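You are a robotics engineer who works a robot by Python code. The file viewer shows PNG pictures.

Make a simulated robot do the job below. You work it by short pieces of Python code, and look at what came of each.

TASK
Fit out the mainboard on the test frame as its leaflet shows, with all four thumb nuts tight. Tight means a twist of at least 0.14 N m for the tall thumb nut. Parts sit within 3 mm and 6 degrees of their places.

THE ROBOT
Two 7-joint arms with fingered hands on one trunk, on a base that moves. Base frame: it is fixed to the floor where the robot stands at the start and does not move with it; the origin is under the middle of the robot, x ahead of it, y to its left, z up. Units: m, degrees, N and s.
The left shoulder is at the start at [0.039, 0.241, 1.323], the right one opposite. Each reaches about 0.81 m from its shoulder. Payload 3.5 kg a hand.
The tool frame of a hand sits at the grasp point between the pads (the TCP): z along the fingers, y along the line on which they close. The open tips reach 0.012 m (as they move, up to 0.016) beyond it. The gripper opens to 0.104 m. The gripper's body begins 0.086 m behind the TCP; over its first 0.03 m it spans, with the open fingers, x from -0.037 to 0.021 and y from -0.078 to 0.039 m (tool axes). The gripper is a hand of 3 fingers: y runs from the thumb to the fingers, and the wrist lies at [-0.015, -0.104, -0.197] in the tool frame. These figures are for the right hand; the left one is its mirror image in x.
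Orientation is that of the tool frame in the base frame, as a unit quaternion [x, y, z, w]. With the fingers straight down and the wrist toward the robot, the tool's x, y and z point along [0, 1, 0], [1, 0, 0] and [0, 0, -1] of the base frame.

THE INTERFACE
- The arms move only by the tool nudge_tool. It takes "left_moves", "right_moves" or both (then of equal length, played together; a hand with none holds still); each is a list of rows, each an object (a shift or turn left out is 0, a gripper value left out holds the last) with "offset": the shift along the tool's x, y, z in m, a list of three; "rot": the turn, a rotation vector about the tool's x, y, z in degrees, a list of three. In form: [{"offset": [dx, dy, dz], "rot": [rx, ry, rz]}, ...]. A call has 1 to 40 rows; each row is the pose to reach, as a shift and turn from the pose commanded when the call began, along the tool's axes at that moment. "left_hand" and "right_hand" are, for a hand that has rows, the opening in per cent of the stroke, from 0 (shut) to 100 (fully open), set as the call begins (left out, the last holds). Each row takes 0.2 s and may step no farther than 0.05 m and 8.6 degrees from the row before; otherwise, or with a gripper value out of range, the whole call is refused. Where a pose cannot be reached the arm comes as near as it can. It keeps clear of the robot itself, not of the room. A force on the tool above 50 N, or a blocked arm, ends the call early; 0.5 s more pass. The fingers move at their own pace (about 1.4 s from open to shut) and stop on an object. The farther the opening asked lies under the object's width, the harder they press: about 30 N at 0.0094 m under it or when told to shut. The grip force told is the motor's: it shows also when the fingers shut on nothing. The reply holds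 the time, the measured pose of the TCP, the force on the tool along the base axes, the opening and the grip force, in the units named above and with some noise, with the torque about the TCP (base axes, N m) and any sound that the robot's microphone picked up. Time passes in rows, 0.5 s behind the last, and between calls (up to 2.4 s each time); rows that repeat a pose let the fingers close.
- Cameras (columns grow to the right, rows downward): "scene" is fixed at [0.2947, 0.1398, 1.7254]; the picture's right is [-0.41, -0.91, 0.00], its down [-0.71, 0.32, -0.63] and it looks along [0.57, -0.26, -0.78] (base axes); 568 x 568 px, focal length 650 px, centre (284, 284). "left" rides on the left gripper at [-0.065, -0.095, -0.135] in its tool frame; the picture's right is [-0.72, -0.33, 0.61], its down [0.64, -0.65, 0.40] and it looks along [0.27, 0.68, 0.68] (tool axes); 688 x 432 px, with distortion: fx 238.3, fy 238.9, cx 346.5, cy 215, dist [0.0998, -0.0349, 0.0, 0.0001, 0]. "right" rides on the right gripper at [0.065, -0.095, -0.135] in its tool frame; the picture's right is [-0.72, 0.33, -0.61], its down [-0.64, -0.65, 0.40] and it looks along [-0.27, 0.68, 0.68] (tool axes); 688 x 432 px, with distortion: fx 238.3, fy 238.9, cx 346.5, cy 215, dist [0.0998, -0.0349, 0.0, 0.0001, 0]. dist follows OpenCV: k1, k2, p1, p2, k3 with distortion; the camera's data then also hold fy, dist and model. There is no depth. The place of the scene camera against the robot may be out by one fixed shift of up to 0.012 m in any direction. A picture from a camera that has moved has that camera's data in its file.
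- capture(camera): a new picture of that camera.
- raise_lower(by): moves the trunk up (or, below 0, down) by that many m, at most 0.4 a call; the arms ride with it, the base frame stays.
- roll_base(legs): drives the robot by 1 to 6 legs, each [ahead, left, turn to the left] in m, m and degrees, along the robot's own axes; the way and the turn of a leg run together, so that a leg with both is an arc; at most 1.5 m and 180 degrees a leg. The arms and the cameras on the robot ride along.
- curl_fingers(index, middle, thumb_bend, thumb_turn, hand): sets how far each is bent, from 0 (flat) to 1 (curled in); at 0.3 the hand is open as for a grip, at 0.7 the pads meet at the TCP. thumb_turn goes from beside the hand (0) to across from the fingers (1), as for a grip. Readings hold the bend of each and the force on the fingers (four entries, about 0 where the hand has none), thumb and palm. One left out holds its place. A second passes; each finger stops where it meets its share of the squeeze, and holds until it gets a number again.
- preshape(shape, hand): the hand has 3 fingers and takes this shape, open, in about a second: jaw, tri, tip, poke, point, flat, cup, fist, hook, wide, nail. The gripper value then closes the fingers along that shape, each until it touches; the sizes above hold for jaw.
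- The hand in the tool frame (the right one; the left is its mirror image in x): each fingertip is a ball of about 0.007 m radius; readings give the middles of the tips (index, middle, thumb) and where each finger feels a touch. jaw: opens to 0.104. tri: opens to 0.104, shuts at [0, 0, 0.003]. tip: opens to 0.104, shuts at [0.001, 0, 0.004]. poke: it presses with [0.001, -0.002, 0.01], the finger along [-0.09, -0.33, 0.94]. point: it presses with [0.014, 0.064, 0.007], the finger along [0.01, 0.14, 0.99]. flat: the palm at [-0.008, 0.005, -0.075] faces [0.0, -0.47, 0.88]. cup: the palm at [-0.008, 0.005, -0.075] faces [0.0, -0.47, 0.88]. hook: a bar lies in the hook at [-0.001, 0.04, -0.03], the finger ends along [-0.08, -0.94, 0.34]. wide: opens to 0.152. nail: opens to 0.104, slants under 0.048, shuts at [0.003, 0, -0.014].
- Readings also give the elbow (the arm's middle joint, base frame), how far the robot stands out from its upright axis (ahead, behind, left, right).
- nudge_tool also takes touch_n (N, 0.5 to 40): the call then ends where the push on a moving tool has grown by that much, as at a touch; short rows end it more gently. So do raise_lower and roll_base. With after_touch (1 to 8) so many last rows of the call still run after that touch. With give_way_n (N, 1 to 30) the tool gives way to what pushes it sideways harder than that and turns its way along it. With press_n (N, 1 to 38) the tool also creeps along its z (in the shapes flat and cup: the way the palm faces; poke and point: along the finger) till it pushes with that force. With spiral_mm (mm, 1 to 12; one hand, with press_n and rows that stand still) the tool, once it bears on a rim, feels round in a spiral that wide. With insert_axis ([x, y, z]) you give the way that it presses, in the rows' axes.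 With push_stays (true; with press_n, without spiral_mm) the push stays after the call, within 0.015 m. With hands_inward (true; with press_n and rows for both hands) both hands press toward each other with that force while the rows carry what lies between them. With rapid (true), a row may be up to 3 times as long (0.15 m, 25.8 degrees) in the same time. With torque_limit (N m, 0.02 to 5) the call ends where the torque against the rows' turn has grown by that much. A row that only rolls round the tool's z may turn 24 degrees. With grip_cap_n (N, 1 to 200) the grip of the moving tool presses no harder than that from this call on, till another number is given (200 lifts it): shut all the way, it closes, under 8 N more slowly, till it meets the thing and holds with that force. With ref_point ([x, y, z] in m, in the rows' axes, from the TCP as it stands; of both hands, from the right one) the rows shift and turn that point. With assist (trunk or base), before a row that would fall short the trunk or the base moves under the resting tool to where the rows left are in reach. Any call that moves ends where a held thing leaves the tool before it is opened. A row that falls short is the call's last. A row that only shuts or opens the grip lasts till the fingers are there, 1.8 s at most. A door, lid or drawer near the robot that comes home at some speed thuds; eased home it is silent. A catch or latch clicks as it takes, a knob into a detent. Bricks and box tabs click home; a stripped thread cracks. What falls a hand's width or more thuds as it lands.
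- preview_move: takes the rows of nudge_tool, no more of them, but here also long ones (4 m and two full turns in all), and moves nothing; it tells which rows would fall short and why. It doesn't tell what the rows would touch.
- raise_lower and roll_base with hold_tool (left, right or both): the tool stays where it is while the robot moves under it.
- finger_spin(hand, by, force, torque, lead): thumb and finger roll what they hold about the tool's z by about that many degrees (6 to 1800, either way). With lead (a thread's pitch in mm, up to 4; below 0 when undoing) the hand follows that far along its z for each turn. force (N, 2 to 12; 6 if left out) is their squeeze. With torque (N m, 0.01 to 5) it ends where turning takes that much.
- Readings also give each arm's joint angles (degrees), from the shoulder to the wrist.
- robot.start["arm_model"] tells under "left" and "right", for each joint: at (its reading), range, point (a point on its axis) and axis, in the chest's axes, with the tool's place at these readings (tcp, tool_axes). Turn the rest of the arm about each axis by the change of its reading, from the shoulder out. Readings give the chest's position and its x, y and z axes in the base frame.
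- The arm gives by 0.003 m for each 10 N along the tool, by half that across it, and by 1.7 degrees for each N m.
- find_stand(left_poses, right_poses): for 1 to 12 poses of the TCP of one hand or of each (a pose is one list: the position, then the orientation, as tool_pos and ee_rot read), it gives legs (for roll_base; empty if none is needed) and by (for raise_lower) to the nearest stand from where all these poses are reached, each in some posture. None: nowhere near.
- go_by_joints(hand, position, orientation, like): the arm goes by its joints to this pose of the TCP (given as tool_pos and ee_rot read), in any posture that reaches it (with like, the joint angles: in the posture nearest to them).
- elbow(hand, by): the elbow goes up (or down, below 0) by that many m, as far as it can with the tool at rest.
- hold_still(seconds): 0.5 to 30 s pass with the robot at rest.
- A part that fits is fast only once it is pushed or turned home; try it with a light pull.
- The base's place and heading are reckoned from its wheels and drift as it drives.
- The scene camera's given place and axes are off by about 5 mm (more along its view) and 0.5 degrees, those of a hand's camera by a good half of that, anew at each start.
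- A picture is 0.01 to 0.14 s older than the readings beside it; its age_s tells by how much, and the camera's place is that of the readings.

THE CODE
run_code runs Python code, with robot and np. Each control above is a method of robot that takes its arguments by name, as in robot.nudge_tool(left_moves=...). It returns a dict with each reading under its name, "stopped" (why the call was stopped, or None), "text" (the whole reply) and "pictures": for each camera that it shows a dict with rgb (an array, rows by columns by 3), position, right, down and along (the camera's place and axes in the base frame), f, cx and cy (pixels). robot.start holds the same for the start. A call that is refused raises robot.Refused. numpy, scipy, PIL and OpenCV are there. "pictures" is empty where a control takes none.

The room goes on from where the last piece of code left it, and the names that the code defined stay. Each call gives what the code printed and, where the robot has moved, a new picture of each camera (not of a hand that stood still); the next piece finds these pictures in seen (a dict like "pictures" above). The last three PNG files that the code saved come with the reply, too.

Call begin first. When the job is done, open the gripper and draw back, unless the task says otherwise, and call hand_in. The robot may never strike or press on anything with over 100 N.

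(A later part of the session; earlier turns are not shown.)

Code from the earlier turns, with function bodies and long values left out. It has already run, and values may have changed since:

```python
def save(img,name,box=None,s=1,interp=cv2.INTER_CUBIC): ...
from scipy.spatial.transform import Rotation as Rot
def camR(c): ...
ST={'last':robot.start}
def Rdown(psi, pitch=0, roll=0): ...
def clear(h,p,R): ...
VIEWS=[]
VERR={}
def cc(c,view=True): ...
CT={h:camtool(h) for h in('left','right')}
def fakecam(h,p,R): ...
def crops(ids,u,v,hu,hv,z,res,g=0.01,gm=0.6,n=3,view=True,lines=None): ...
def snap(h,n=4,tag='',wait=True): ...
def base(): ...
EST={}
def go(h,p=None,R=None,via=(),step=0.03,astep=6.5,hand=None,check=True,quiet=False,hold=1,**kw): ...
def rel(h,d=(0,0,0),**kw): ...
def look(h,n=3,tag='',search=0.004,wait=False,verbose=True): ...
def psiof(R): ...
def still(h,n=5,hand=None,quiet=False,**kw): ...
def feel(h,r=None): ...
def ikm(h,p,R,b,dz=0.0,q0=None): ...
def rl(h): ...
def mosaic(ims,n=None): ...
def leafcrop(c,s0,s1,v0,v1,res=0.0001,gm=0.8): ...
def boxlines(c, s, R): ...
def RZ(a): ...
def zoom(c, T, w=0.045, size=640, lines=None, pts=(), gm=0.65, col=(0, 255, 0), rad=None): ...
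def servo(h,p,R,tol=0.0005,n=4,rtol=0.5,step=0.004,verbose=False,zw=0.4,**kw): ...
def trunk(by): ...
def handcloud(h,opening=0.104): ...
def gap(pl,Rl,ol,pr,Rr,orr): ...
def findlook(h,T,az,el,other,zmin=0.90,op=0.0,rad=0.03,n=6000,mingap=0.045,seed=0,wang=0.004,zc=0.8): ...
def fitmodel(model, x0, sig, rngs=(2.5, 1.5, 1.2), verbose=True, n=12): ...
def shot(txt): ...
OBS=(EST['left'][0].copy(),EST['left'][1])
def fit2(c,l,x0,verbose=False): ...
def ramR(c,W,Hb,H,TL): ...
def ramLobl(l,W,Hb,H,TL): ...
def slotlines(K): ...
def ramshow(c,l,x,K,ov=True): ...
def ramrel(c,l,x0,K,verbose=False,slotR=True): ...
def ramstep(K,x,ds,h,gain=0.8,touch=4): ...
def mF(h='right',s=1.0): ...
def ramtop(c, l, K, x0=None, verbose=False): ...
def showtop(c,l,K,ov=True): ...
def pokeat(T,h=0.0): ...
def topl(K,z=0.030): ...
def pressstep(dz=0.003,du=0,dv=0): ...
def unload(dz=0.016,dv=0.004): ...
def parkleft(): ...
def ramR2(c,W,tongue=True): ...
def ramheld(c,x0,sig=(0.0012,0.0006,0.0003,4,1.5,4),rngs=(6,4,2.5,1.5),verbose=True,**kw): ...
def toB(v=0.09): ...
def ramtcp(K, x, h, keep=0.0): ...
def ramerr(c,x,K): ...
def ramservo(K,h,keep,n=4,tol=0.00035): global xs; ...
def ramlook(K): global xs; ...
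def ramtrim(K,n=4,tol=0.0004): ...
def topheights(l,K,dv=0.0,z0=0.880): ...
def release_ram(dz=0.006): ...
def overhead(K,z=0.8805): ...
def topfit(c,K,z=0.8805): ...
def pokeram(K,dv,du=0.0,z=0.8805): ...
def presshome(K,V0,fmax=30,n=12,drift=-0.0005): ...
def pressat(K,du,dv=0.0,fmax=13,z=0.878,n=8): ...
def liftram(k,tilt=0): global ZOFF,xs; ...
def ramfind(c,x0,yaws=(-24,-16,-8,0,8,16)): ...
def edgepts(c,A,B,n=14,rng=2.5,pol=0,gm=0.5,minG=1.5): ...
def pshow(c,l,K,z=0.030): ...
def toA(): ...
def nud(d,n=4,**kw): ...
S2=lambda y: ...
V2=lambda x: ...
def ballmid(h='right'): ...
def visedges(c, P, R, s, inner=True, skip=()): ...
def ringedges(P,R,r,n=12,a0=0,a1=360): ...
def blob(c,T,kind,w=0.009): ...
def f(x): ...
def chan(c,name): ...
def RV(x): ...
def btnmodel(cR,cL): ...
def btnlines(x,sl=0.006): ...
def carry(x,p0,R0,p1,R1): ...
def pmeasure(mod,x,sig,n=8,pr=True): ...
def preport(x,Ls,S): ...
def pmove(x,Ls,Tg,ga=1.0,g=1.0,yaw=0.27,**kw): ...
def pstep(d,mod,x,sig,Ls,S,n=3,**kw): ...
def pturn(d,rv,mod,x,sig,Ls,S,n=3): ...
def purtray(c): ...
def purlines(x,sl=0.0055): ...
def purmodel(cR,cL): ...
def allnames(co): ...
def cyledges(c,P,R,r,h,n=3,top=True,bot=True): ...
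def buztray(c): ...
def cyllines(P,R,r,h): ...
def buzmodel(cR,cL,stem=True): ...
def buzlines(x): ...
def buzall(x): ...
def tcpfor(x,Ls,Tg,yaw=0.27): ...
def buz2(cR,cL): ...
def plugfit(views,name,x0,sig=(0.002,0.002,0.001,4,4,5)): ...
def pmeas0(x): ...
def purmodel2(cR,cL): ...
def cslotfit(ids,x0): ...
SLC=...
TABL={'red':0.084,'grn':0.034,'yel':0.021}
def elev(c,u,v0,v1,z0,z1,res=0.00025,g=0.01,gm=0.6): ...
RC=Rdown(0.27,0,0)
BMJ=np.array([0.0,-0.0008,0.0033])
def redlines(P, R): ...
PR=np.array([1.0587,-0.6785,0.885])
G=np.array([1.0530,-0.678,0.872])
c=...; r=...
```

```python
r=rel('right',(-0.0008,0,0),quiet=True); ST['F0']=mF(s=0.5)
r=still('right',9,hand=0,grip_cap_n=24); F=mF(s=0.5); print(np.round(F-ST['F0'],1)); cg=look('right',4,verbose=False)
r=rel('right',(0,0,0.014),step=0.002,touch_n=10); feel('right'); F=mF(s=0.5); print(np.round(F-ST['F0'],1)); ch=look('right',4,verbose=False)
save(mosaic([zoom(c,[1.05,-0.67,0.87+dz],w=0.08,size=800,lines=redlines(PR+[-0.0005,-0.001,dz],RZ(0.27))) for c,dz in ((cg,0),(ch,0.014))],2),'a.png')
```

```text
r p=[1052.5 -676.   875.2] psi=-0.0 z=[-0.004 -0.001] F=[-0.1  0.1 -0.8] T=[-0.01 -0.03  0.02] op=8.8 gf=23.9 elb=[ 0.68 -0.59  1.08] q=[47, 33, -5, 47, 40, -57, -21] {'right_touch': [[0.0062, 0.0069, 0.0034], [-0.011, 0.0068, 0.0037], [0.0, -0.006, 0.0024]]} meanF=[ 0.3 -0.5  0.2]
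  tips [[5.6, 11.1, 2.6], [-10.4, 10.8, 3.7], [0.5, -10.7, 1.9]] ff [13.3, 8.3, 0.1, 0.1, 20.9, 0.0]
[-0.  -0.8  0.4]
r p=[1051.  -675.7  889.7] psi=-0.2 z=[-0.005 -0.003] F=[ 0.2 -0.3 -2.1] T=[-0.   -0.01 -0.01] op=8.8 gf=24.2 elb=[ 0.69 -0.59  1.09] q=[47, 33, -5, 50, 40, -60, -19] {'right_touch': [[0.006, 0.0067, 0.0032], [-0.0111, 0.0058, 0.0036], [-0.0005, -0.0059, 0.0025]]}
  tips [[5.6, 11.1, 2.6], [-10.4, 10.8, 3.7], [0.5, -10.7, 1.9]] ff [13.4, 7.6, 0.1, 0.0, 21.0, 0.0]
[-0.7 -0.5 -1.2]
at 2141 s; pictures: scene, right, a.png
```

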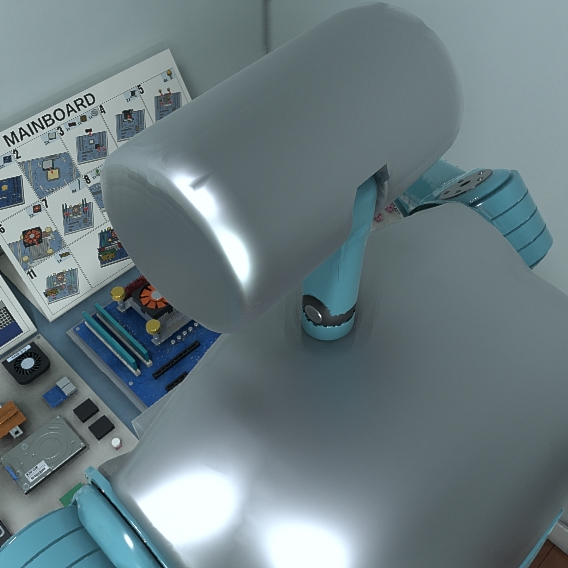

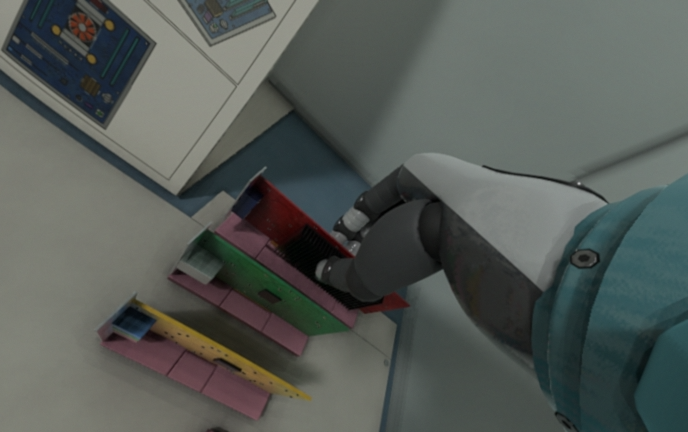

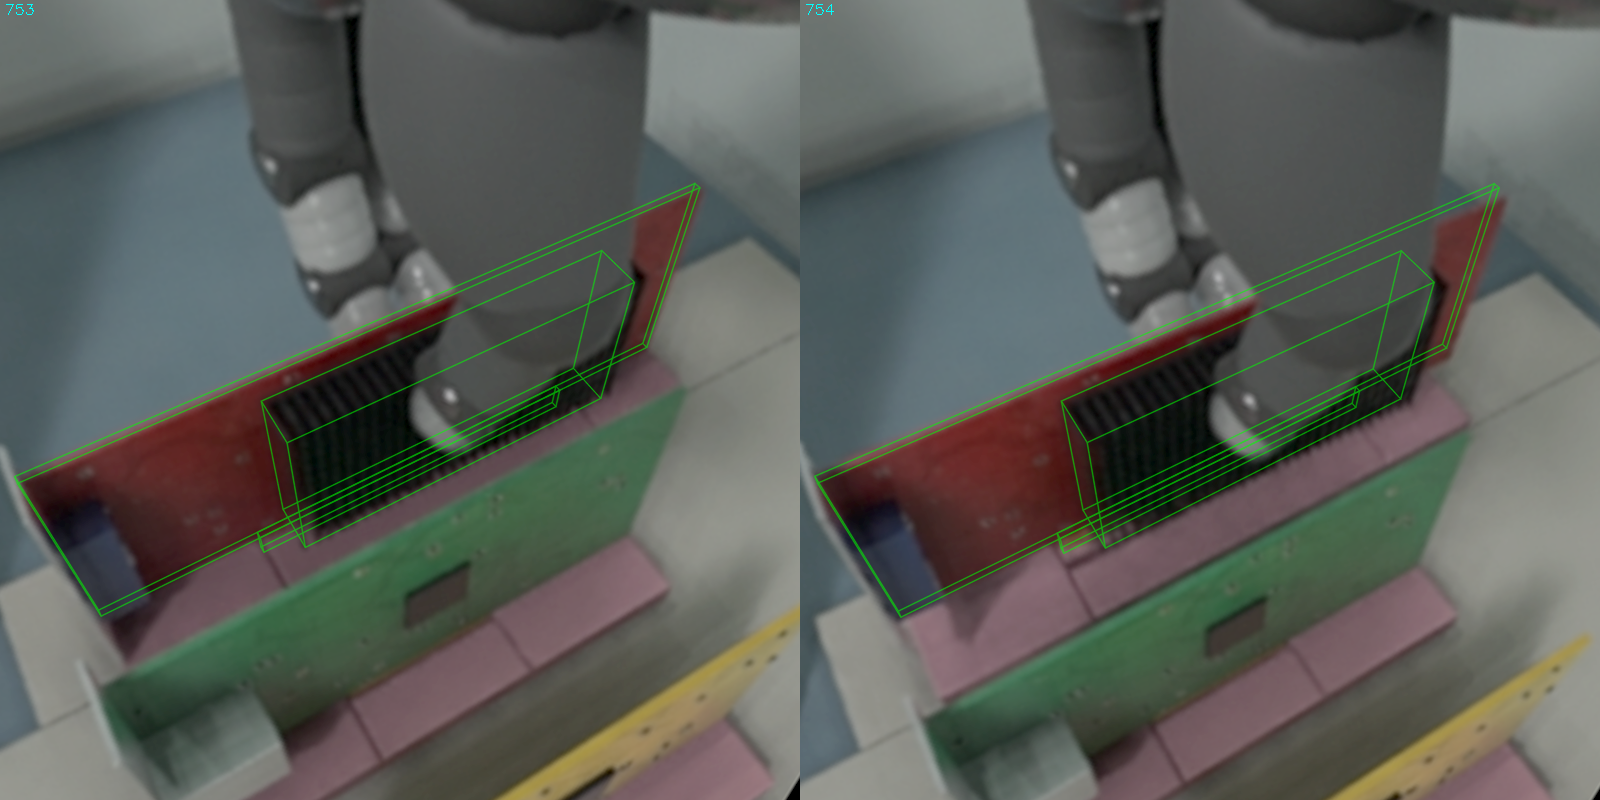

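```python
xr=np.r_[PR+[-0.001,-0.001,0.014],0,0,-0.3]; ST['pp']=(EST['right'][0].copy(),EST['right'][1])
r=rel('right',(0,0,0.078),step=0.01,touch_n=6)
r=go('right',[0.86,-0.62,0.968],RC,step=0.02); c=look('right',3,verbose=False)
r=go('right',[0.825,-0.42,0.965],RC,step=0.02); feel('right'); c=look('right',4)
pT=np.array([0.823,-0.238,0.897])
ST['lkc']=findlook('left',[0.828,-0.22,0.865],-90,28,(pT+[0,0,0.03],RC,0.016),zmin=0.905,op=0.006,rad=0.06,mingap=0.05,zc=0.7)
print(OBS[0],psiof(OBS[1]),OBS[1].as_matrix()[:,2],ikm('left',OBS[0],OBS[1],base(),-0.07,ST['last']['left_joint angles']),ikm('left',OBS[0],OBS[1],base(),0,ST['last']['left_joint angles']),gap(OBS[0],OBS[1],0.006,pT,RC,0.016))
```

```text
r p=[1051.1 -677.2  966.7] psi=-0.2 z=[-0.006 -0.002] F=[ 0.3  0.6 -1. ] T=[-0.   -0.04  0.  ] op=8.3 gf=24.3 elb=[ 0.69 -0.61  1.11] q=[51, 37, -5, 59, 39, -71, -14] {'right_touch': [[0.0048, 0.0074, 0.0028], [-0.012, 0.0058, 0.0026], [-0.0003, -0.006, 0.0019]]}
r p=[ 860.2 -621.1  967.4] psi=0.2 z=[-0.004 -0.001] F=[ 0.5 -0.7 -2.6] T=[ 0.03 -0.    0.02] op=8.3 gf=23.3 elb=[ 0.51 -0.64  1.04] q=[1, 43, 21, 118, 46, -83, 5] {'right_touch': [[0.0061, 0.007, 0.003], [-0.0123, 0.0061, 0.0033], [0.0001, -0.0059, 0.0025]]}
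r p=[ 825.1 -420.5  963.2] psi=0.8 z=[-0.003 -0.002] F=[ 0.2 -1.1 -1.4] T=[-0.   -0.01 -0.02] op=8.9 gf=23.8 elb=[ 0.54 -0.57  0.99] q=[10, 29, -12, 141, 17, -101, 30] {'right_touch': [[0.0063, 0.0066, 0.0029], [-0.0106, 0.0056, 0.0028], [-0.0006, -0.0058, 0.0013]]}
  tips [[5.7, 9.3, 3.2], [-9.7, 10.9, 3.3], [0.5, -10.7, 1.9]] ff [12.2, 9.8, 0.1, 0.0, 22.0, 0.0]
locate 756 r [55, 66] inl 120 med 0.11 dTCP mm [ 0.58 -1.13  1.67] drot [0.1  0.05 0.03]
  vis p [ 825.54 -421.24  963.93] est err [-0.49  1.02  0.28] psi 0.67 [ 0.0008 -0.0008]
look pose [ 0.903 -0.167  0.934] psi -74 [ 0.05 -0.71 -0.71] px [502. 263.] az -86 el 27 d 0.22 gap 0.052 {'err': 0.0, 'marg': 41, 'q': [27, 19, -26, 81, 104, -61, -74], 'elb': [0.62, 0.14, 1.0]}
[ 0.9683 -0.1354  0.9079] -40.39910593732816 [ 0.0835 -0.6345 -0.7684] {'err': 0.0, 'marg': 42, 'q': [29, 20, -27, 78, 89, -46, -44], 'elb': [0.63, 0.14, 1.01]} {'err': 0.0, 'marg': 35, 'q': [27, 12, -21, 62, 93, -49, -63], 'elb': [0.63, 0.1, 1.06]} 0.12198984523939639
at 2150 s; pictures: scene, right
```

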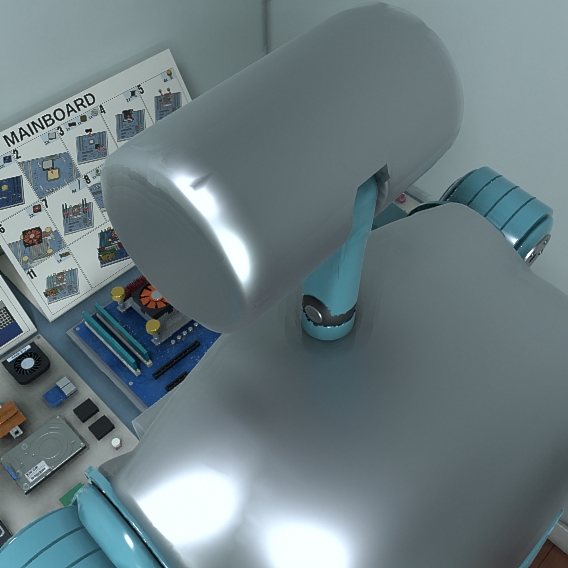

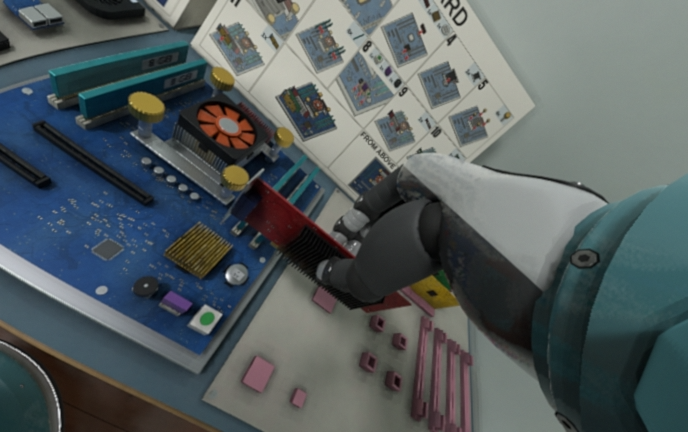

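```python
r=trunk(0.07); c=rl('right')
r=go('left',OBS[0]+[-0.01,0.01,0.05],OBS[1],step=0.03,quiet=True); r=go('left',OBS[0]+[-0.005,0,0.003],OBS[1],step=0.015,touch_n=6); cL=look('left',4)
r=go('right',[0.8228,-0.2375,0.96],RC,step=0.02,quiet=True); c=look('right',3,verbose=False)
r=go('right',[0.8228,-0.2375,0.925],RC,step=0.01,touch_n=5); cR=look('right',6); cL=look('left',6); feel('right')
xr=carry(xr,*ST['pp'],*EST['right'][:2]); ST['pp']=(EST['right'][0].copy(),EST['right'][1])
def slotlines(K): return boxlines(SLC[K],(0.0081,TABL[K]+0.006,0.007),RZ(0.27))[:1]
save(mosaic([zoom(cR,[0.828,-0.235,0.89],w=0.095,size=850,lines=redlines(xr[:3],RV(xr))+slotlines('red')),zoom(cL,[0.828,-0.2,0.89],w=0.065,size=850,lines=redlines(xr[:3],RV(xr))+slotlines('red'))],2),'a.png')
```

```text
trunk None [0.4929, -0.0212, 1.3235] [0.435, 0.24, 0.566, 0.446] [-0.42, 0.334]
locate 757 r [55, 67] inl 118 med 0.11 dTCP mm [ 0.64 -1.02  1.59] drot [0.1  0.05 0.04]
l p=[ 965.8 -135.7  910.6] psi=-40.2 z=[ 0.085 -0.637] F=[-0.1  0.   0.1] T=[-0.01  0.01 -0.01] op=6.8 gf=0.0 elb=[0.63 0.12 1.07] q=[27, 15, -27, 64, 98, -44, -61] {'right_touch': [[0.0062, 0.0058, 0.0033], [-0.0096, 0.0057, 0.0031], [-0.0008, -0.0058, 0.0015]]}
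locate 758 l [7, 4] inl 11 med 0.08 dTCP mm [-0.88  0.1  -0.75] drot [ 0.17  0.09 -0.09]
  vis p [ 965.6  -135.41  909.59] est err [-1.31 -0.08  1.15] psi -40.58 [ 0.0788 -0.6324]
r p=[ 822.2 -236.2  925.5] psi=0.4 z=[-0.002 -0.001] F=[-0.7  0.4 -1.1] T=[ 0.04 -0.    0.02] op=8.8 gf=24.6 elb=[ 0.55 -0.46  1.03] q=[13, 9, -47, 115, -13, -90, 46] {'right_touch': [[0.0057, 0.0071, 0.0026], [-0.0103, 0.0062, 0.0032], [0.0007, -0.0074, 0.0021]]}
locate 760 r [18, 51] inl 69 med 0.11 dTCP mm [ 0.75  0.14 -0.3 ] drot [ 0.04 -0.05 -0.06]
  vis p [ 822.91 -236.9   925.85] est err [-0.16 -0.48 -0.81] psi 0.34 [ 0.0018 -0.0001]
locate 761 l [4, 4] inl 7 med 0.11 dTCP mm [-1.01 -0.06 -1.05] drot [ 0.17  0.03 -0.04]
  vis p [ 965.5  -135.4   909.24] est err [ 0.1  -0.01  0.35] psi -40.56 [ 0.0804 -0.6313]
  tips [[6.1, 10.3, 2.9], [-9.4, 10.4, 4.0], [0.6, -11.0, 3.1]] ff [12.8, 8.2, 0.1, 0.1, 21.2, 0.0]
at 2161 s; pictures: scene, right, left, a.png
```

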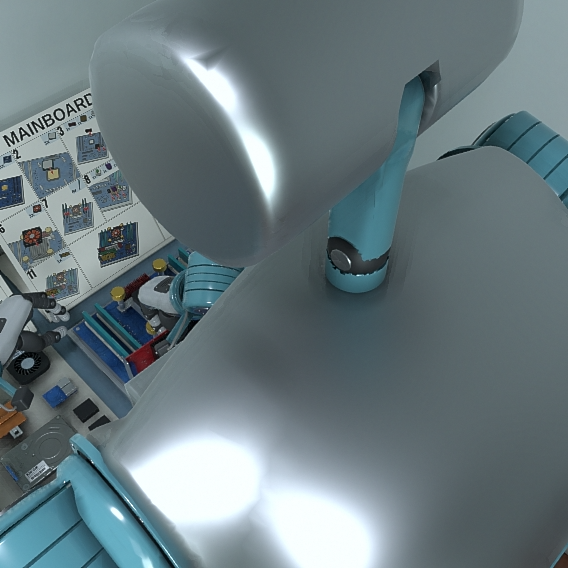

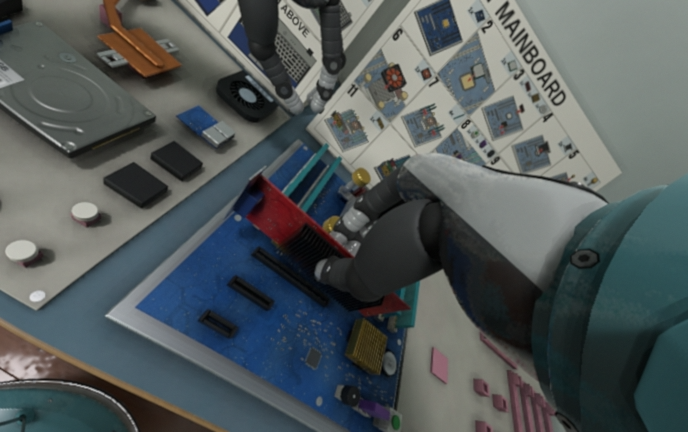

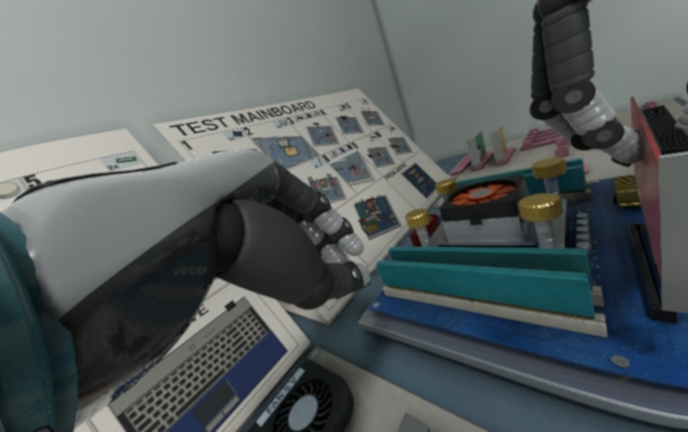

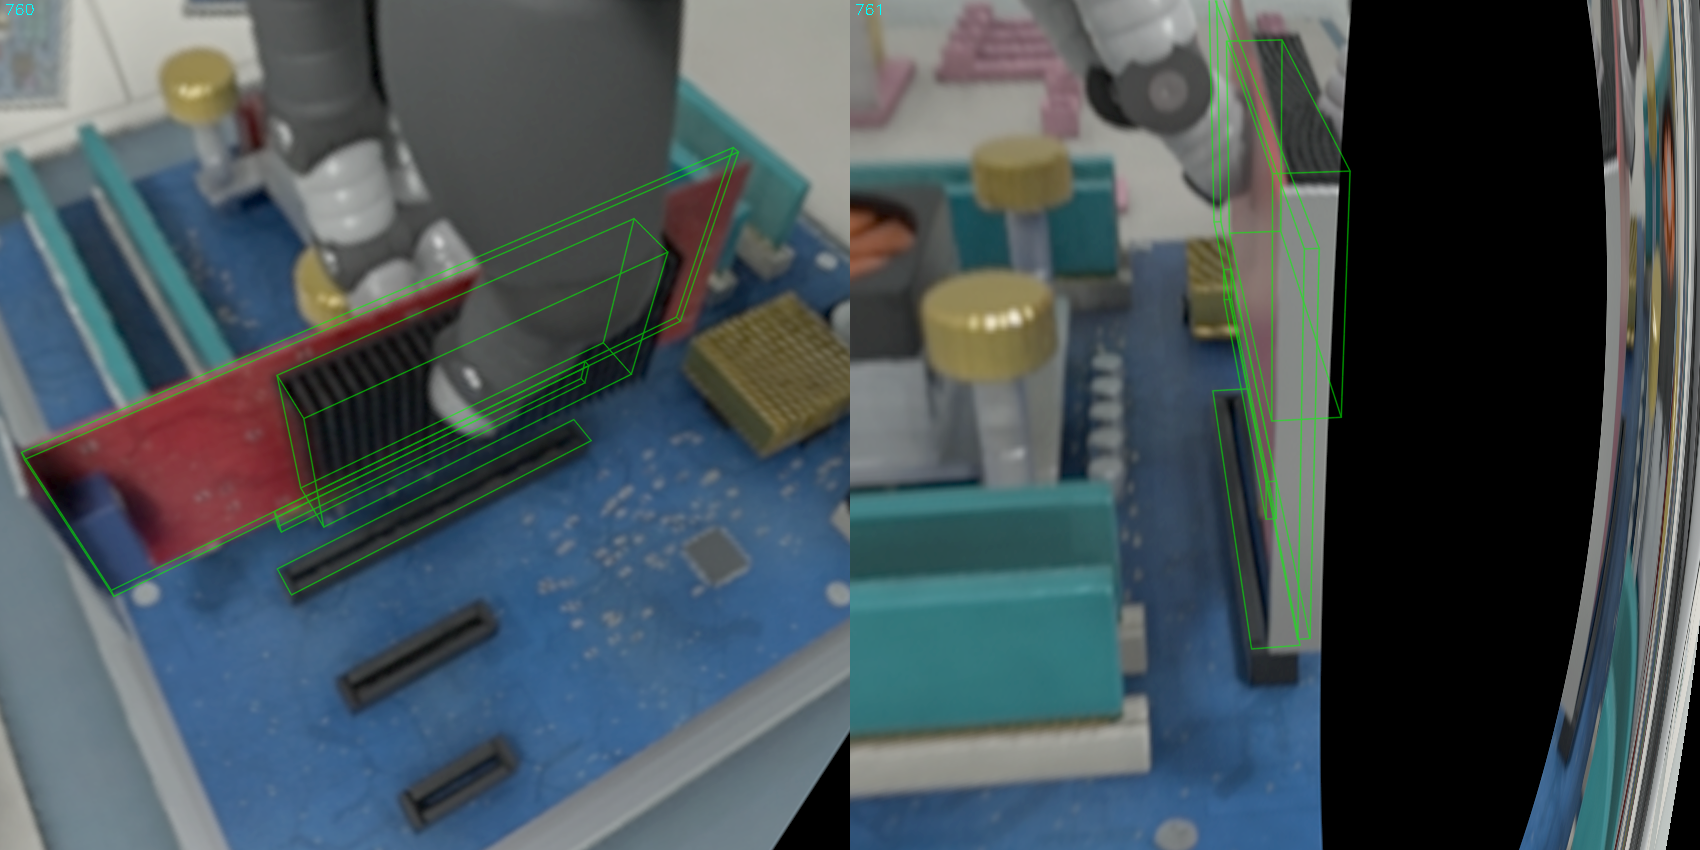

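```python
pl,Rl,_=EST['left']; cam=pl+Rl.apply(CT['left'][0]); Rn=RZ(-19)*Rl; camn=np.array([0.866,-0.030,0.995]); pn=camn-Rn.apply(CT['left'][0])
Q_=Rn.apply(handcloud('left',0.006)[:,:3])+pn
print(cam,pn,(Q_[:,2]-handcloud('left',0.006)[:,3]).min(),gap(pn,Rn,0.006,EST['right'][0]-[0,0,0.03],RC,0.016),ikm('left',pn,Rn,base(),0,ST['last']['left_joint angles']),clear('left',pn,Rn))
r=go('left',pn,Rn,via=[(pl+[0,0,0.015],Rl)],step=0.015,astep=4,touch_n=6); cL=look('left',6); OBS2=(pn.copy(),Rn)
save(mosaic([zoom(cR,[0.828,-0.235,0.89],w=0.095,size=850),zoom(cL,[0.828,-0.2,0.895],w=0.06,size=850)],2),'a.png')
```

```text
[ 0.8459 -0.0388  0.9841] [ 0.9477 -0.1602  0.9201] 0.9025652134231433 0.08574579035309239 {'err': 0.0, 'marg': 33, 'q': [40, 11, -30, 46, 103, -65, -74], 'elb': [0.68, 0.09, 1.1]} {'leaf': 0.094, 'wall': 0.614, 'low': 0.865}
l p=[ 946.4 -160.3  921.7] psi=-59.5 z=[-0.123 -0.623] F=[-0.5 -0.   0.9] T=[-0.03 -0.01 -0.02] op=6.8 gf=0.1 elb=[0.68 0.09 1.1 ] q=[39, 11, -30, 47, 102, -64, -73] {'right_touch': [[0.0065, 0.0075, 0.0032], [-0.0124, 0.0056, 0.0037], [-0.0003, -0.0062, 0.0022]]}
locate 762 l [2, 1] inl 3 med 0.02 dTCP mm [-1.43  0.14 -2.32] drot [ 0.06 -0.01 -0.14]
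  vis p [ 946.42 -160.35  919.25] est err [1.04 0.09 1.1 ] psi -59.76 [-0.1261 -0.6201]
at 2163 s; pictures: scene, left, a.png
```

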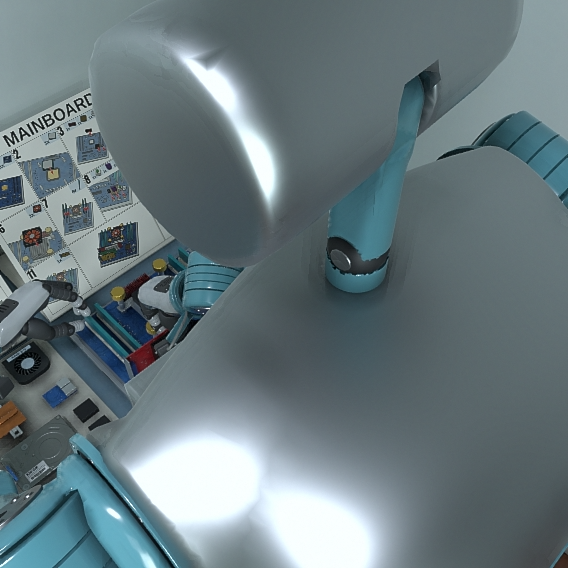

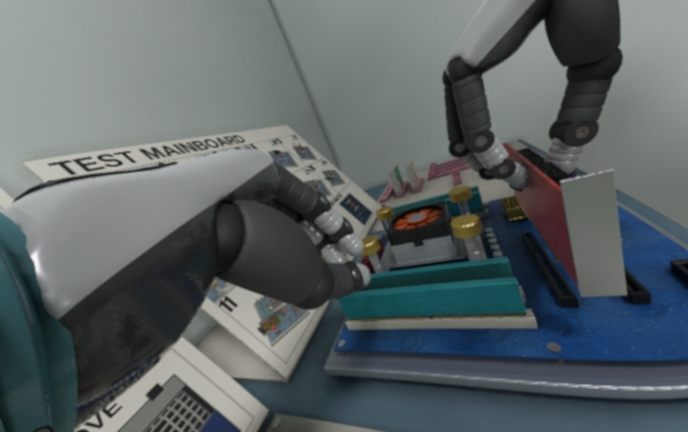

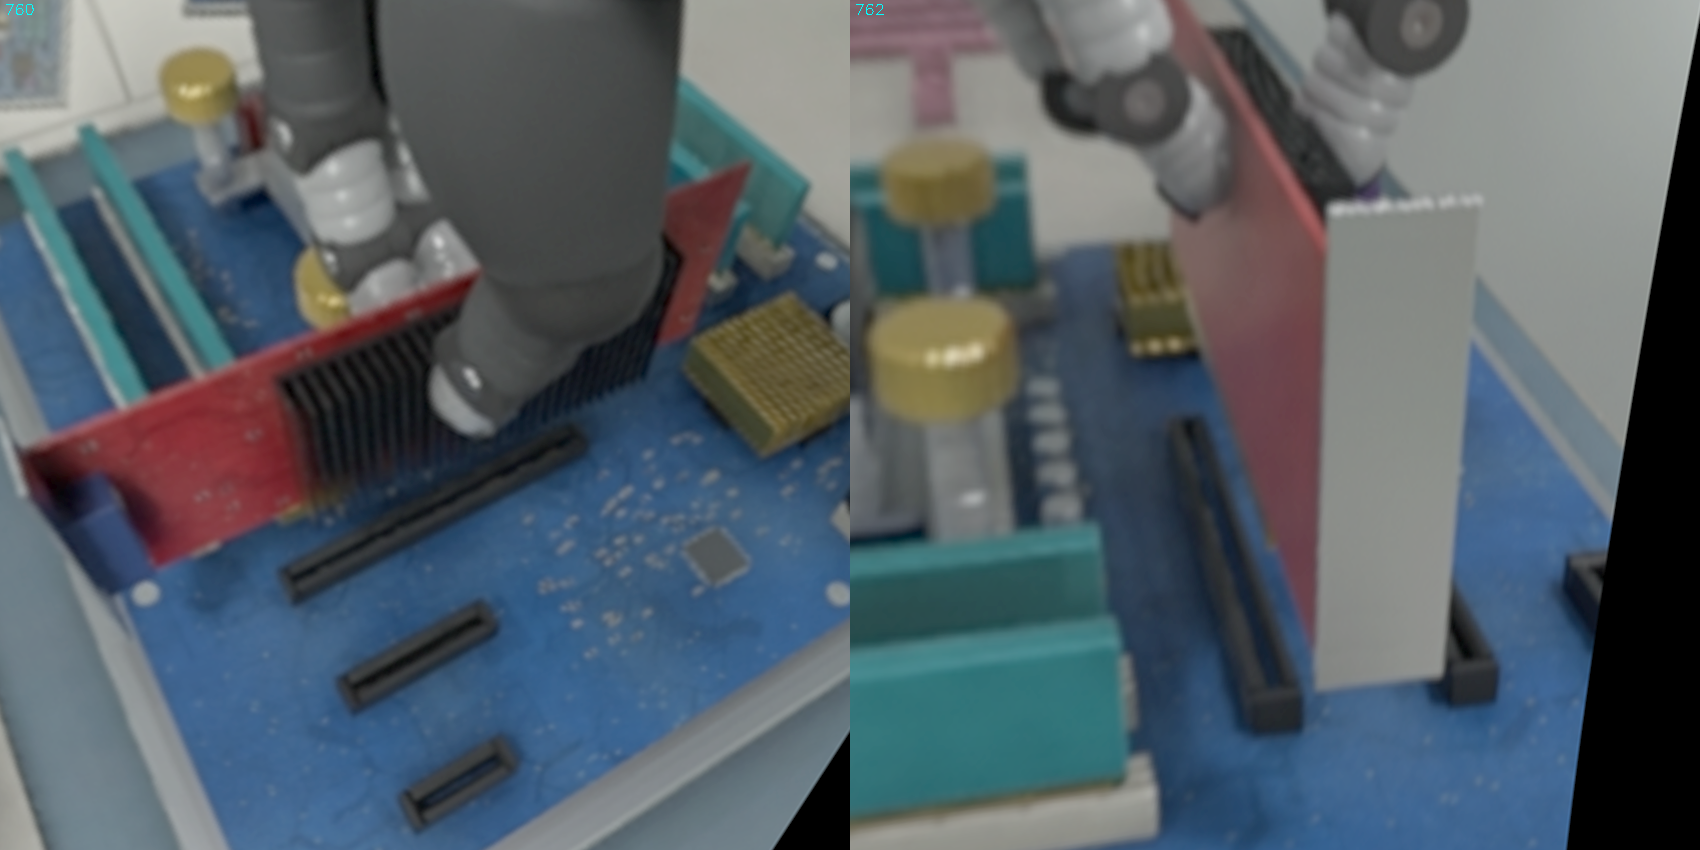

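```python
COL={'red':'red','grn':'green','yel':'yellow'}
# x: pose(6), left-cam shift(3), vL,vR,hP,ht,bu0,bu1,bz1,bz0
def cardmodel(K,tab=True):
    def mk(cR,cL):
        def m(x):
            P=x[:3]; R=RV(x); dl=x[6:9]; vL,vR,hP,ht,b0,b1,z1,z0=x[9:17]; tl=TABL[K]/2; t=0.0008; E=[]
            V=lambda *k:P+R.apply(k); I=lambda *k:(COL[K],R.apply(np.array(k,float))); Gd=lambda *k:('gold',R.apply(np.array(k,float))); Wh=lambda *k:('white',R.apply(np.array(k,float)))
            g=ST['gv']
            for a,b in ((vL-0.004,(vL+g+0.012)/2),((vL+g+0.012)/2,g+0.014)): E.append((cR,V(t,a,0),V(t,b,0),I(0,0,-1)))
            for a,b in ST['edgR'].get('top',[]): E.append((cR,V(t,vR+a,0),V(t,vR+b,0),I(0,0,-1)))
            for a,b in ST['edgR'].get('end',[]): E.append((cR,V(-t,vR,-a),V(-t,vR,-b),I(0,1,0)))
            for a,b in ST['edgR'].get('bot',[]): E.append((cR,V(-t,a,-hP),V(-t,b,-hP),I(0,0,1)))
            if tab:
                for a,b in ST['edgR'].get('tab',[]): E.append((cR,V(-t,a,-hP-ht),V(-t,b,-hP-ht),Gd(0,0,1)))
                E.append((cR,V(-t,tl,-hP-0.0015),V(-t,tl,-hP-ht+0.0015),Gd(0,-1,0)))
            W=lambda *k:V(*k)+dl; vb=vL+0.0008
            for a,b in ((vL-0.012,g+0.02),(g-0.0,vR+0.005)): E.append((cL,W(-t,a,0),W(-t,b,0),I(1,0,0)))
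            E.append((cL,W(t,vL-0.006,-hP),W(t,tl+0.003,-hP),I(0,0,1)))
            for uu,s in ((b0,-1),(b1,1)):
                for a,b in ((z1-0.003,-0.022),(-0.022,z0+0.003)): E.append((cL,W(uu,vb,a),W(uu,vb,b),Wh(s,0,0)))
            E.append((cL,W(b0-0.002,vb,z0),W(b1+0.002,vb,z0),Wh(0,0,1))); E.append((cL,W(b0-0.002,vb-0.0008,z1),W(b1+0.002,vb-0.0008,z1),Wh(0,0,-1)))
            for k2 in ST['slotsL']:
                S=SLC[k2]; Rb=RZ(0.27); l=TABL[k2]/2+0.003; w=0.00405; Sx=lambda *k:S+Rb.apply(k)+dl; D=lambda *k:('dark',np.array(k,float))
                if k2==K:
                    E.append((cL,Sx(w,l-0.003,-0.0074),Sx(w,max(-l+0.003,l-0.05),-0.0074),D(-1,0,0)))
                    E.append((cL,Sx(w,l,-0.0008),Sx(w,l,-0.0066),D(-1,0,0)))
                if k2!=K or ST.get('slotend',True):
                    E.append((cL,Sx(-w,l,-0.0008),Sx(-w,l,-0.0066),D(1,0,0))); E.append((cL,Sx(w*0.7,l,-0.0074),Sx(-w*0.7,l,-0.0074),D(0,0,1)))
            return E
        return m
    return mk
def cardlines(K,x,dl=0):
    P=x[:3]+dl; R=RV(x); vL,vR,hP,ht,b0,b1,z1,z0=x[9:17]; V=lambda *k:P+R.apply(k); vb=vL+0.0008
    return boxlines(V(0,(vL+vR)/2,0),(0.0016,vL-vR,hP),R)+boxlines(V(0,0,-hP),(0.0016,TABL[K],ht),R)+[[V(b0,vb,z1),V(b1,vb,z1),V(b1,vb,z0),V(b0,vb,z0),V(b0,vb,z1)]]+[np.array(l)+dl for l in slotlines(K)]
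def cardshow(K,x,name='a.png',low=False,lines=True):
    cR,cL=ST['cRL']; S=SLC[K]; tl=TABL[K]/2
    T1,w1,T2,w2=(S+[0,tl-0.012,0.006],0.04,S+[0,tl-0.005,0.008],0.03) if low else (x[:3]+[0,0.01,-0.035],0.09,S+[0,0.04,0.04],0.06)
    save(mosaic([zoom(cR,T1,w=w1,size=830,lines=cardlines(K,x) if lines else None),zoom(cL,T2,w=w2,size=830,lines=cardlines(K,x,x[6:9]) if lines else None)],2),name)
ST['gv']=0.001; ST['edgR']={'top':[(0.002,0.018)],'end':[(0.003,0.025),(0.025,0.05)],'bot':[(0.062,0.045),(-0.062,-0.069)],'tab':[(0.041,0.034)]}; ST['slotsL']=['red','grn']; ST['cRL']=(cR,cL)
x0=np.r_[xr[:3]+[-0.0005,0,0],0,0,-2.5,0,0,0,0.0795,-0.0705,0.0535,0.0065,0.0025,-0.016,0.010,-0.0535]
SG0=[0.002,0.002,0.002,2,3,3,0.001,0.001,0.001,0.001,0.001,0.001,0.001,0.002,0.002,0.002,0.002]
xr=fitmodel(cardmodel('red')(cR,cL),x0,SG0,n=10,rngs=(6,4,2.5,1.5,1.2)); print(np.round(xr[:3]*1e3,1),np.round(xr[3:6],2),np.round(xr[6:]*1e3,1))
cardshow('red',xr)
```

```text
edges (n,med,mad): [(10, 0.16, 0.06), (10, 0.04, 0.06), (10, 0.11, 0.06), (10, 0.09, 0.06), (10, -0.21, 0.25), (10, -0.08, 0.06), (10, 0.05, 0.0), (10, -0.31, 0.44), (10, 0.05, 0.0), (10, 0.05, 0.12), (10, -0.08, 0.25), (8, -0.05, 0.06), (10, 0.05, 0.0), (10, -0.07, 0.12), (7, 0.06, 0.12), (10, -0.06, 0.13), (10, 0.05, 0.0), (10, -0.01, 0.06), 0, (10, 0.29, 0.13), (10, -0.28, 0.06), (10, -0.08, 0.12), (10, 0.02, 0.0), (10, 0.11, 0.06)]
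[ 826.9 -240.3  934.9] [ 0.6  -0.64 -1.41] [  0.6   1.4   0.   79.6 -70.7  53.6   4.6   2.1 -13.9   7.6 -53.6]
at 2163 s; pictures: a.png
```

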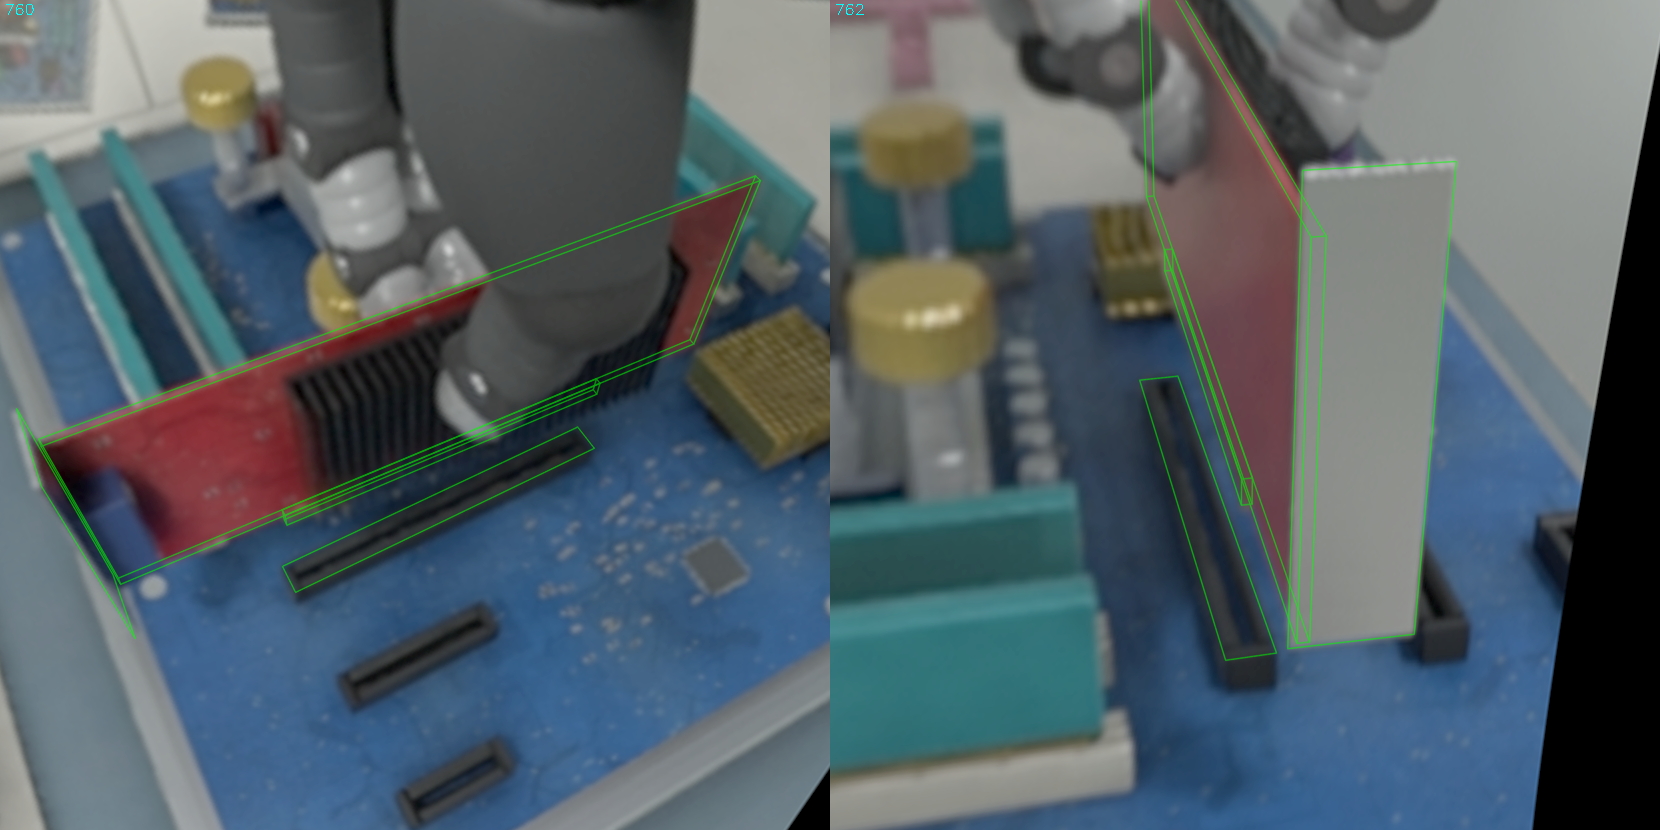

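```python
def lookfix(h,n=4):
    c=snap(h,n,'',wait=False); f_=fakecam(h,EST[h][0],EST[h][1]); d0=cc(c,False)
    VERR[c['id']]=np.r_[camR(d0)@(f_['position']-d0['position']),Rot.from_matrix(camR(d0)@camR(f_).T).as_rotvec()]; return c
def pmeasure(mod,x,sig,n=8,pr=True):
    cR=look('right',4,verbose=False); cL=lookfix('left',4)
    x=carry(x,*ST['pp'],*EST['right'][:2]); ST['pp']=(EST['right'][0].copy(),EST['right'][1])
    x=fitmodel(mod(cR,cL),x,sig,n=n,verbose=False,rngs=ST.get('rngs',(2.5,1.5,1.2))); ST['cRL']=(cR,cL); return x
ST['rngs']=(3.5,2,1.3,1.2)
SG1=[0.0015,0.0015,0.0015,1.5,2,1.5,0.0005,0.0005,0.0005]+[0.0003]*3+[0.001]+[0.0004]*4
LRED=0.0595
r=pmove(xr,LRED,SLC['red']+[0,0,0.008],touch_n=5); xr=pmeasure(cardmodel('red'),xr,SG1,n=10); preport(xr,LRED,SLC['red']); print(np.round(xr[6:]*1e3,1))
cardshow('red',xr,low=True); cardshow('red',xr,'b.png',low=True,lines=False)
```

```text
top [ 829.1 -239.7  917.3] rot [-0.4  0.1  0.6] stem end - mouth [0.4 0.  7.6] tcp [ 824.9 -236.7  908. ]
[  0.6   1.6   0.2  79.6 -70.2  54.1   3.2   2.2 -13.8   7.6 -53.6]
at 2165 s; pictures: scene, right, a.png, b.png
```

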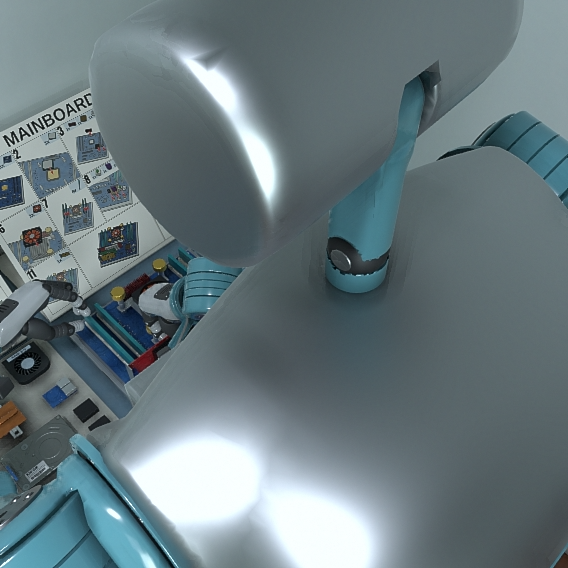

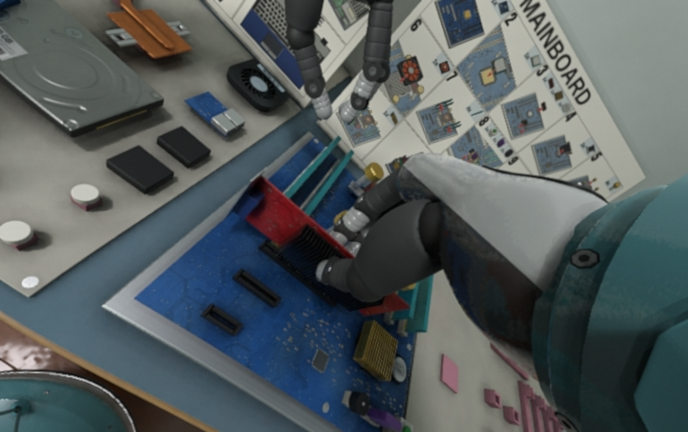

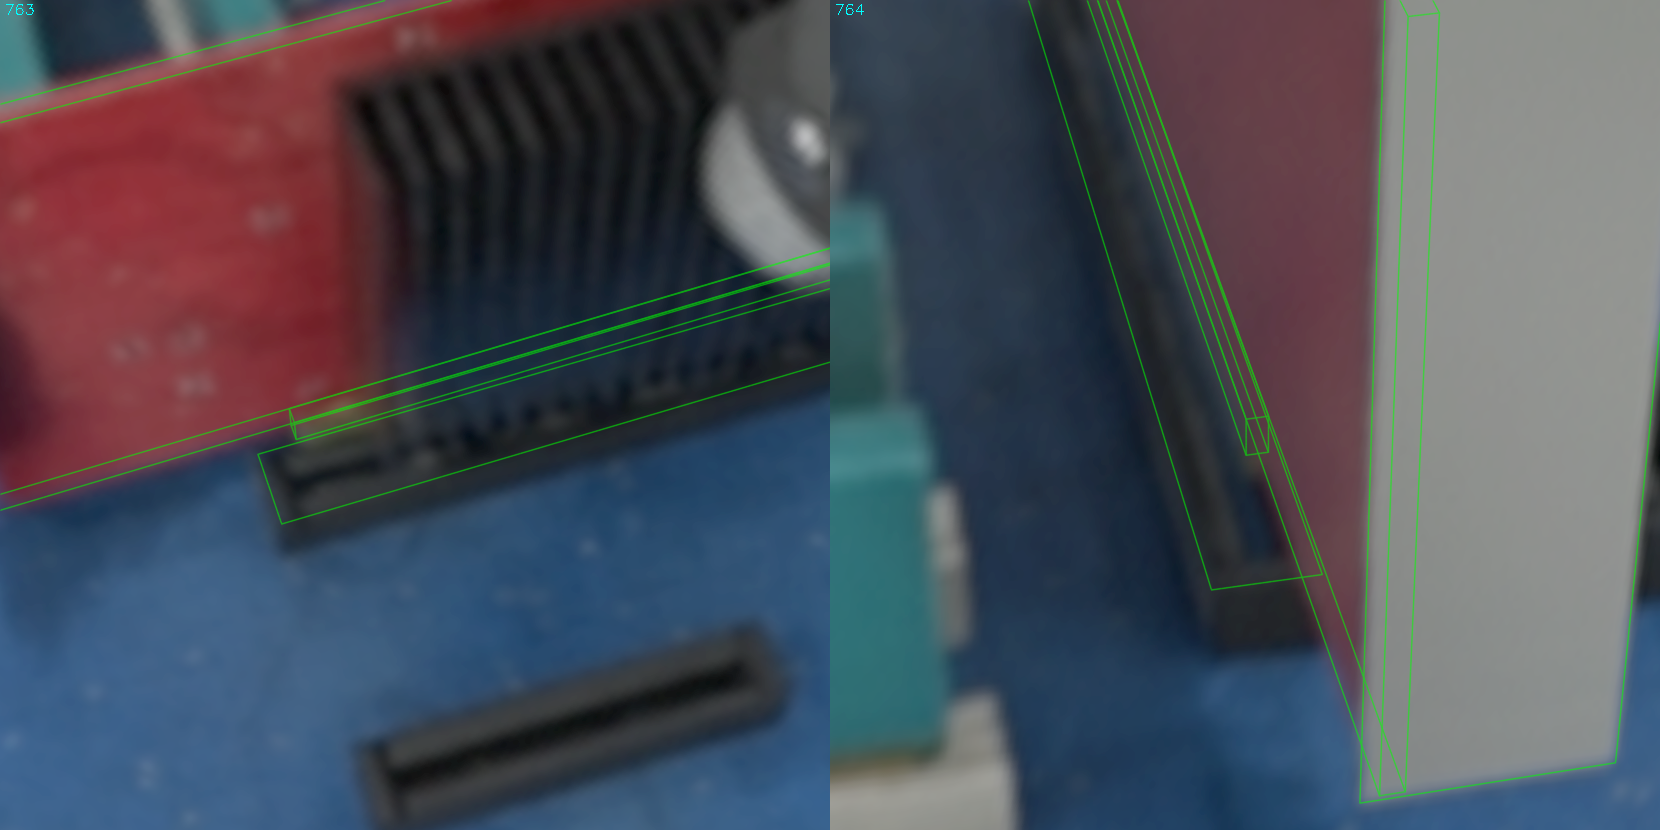

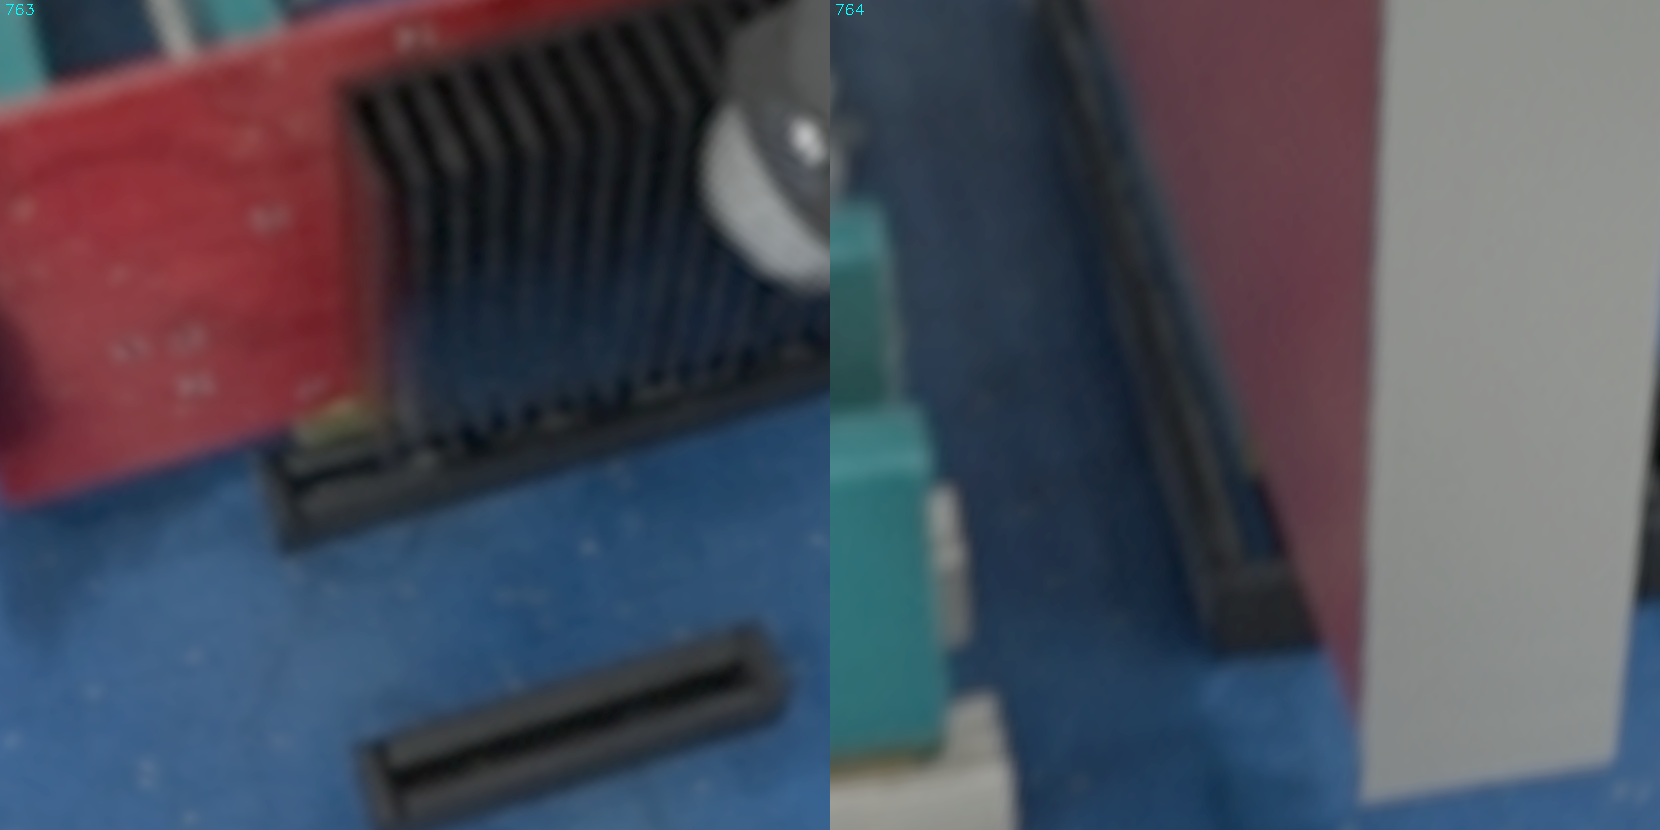

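```python
xr[12]=0.006; xr[11]=0.054; LRED=0.060; mR=cardmodel('red',False)
SG2=[0.0015,0.0015,0.0015,1.5,2,1.5,0.0003,0.0003,0.0003]+[1e-5]*8
for hh in (0.004,0.002):
    r=pmove(xr,LRED,SLC['red']+[0,0,hh],ga=0.6,g=0.85,touch_n=5); xr=pmeasure(mR,xr,SG2,n=10); preport(xr,LRED,SLC['red'])
ST['F0']=mF(s=0.5); print(ST['F0'])
for k in range(5):
    e=xr[:3]+RV(xr).apply([0,0,-LRED])-SLC['red']
    xr,F,r=pstep([np.clip(-0.6*e[0],-0.0004,0.0004),np.clip(-0.6*e[1],-0.0005,0.0005),-0.0018],mR,xr,SG2,LRED,SLC['red'])
    if F[2]>4 or r.get('heard'): break
feel('right'); cardshow('red',xr,low=True)
```

```text
top [ 829.2 -239.   915. ] rot [-0.1 -0.2  0.7] stem end - mouth [0.9 1.1 4.8] tcp [ 825.1 -236.   905.6]
top [ 828.5 -239.9  912.7] rot [ 0.  -0.2  0.2] stem end - mouth [0.1 0.3 2.5] tcp [ 824.4 -236.8  903.4]
[-0.0351 -0.0084 -1.53  ]
F [0.1 0.8 1.6] None None top [ 827.5 -241.2  911.5] rot [ 0.2 -0.8  0.2] stem end - mouth [-0.3 -0.8  1.3] tcp [ 823.5 -238.1  902. ]
F [-0.1  0.7  3.3] None None top [ 827.8 -240.2  910.7] rot [-0.9 -0.5  0.3] stem end - mouth [-0.3 -0.9  0.5] tcp [ 824.  -237.2  900.9]
F [-0.2  2.4  3.3] None None top [ 828.2 -238.8  908.7] rot [-2.2 -0.5  0.3] stem end - mouth [ 0.1 -0.9 -1.4] tcp [ 824.4 -236.3  898.8]
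F [-0.5  3.4  5.2] None None top [ 827.9 -237.4  907.6] rot [-3.5 -0.5  0.6] stem end - mouth [-0.2 -0.9 -2.4] tcp [ 824.2 -235.2  897.5]
  tips [[4.8, 9.8, 2.4], [-11.3, 9.1, 2.8], [0.0, -12.0, 2.4]] ff [12.1, 9.7, 0.0, 0.0, 22.5, 0.1]
at 2172 s; pictures: scene, right, a.png
```

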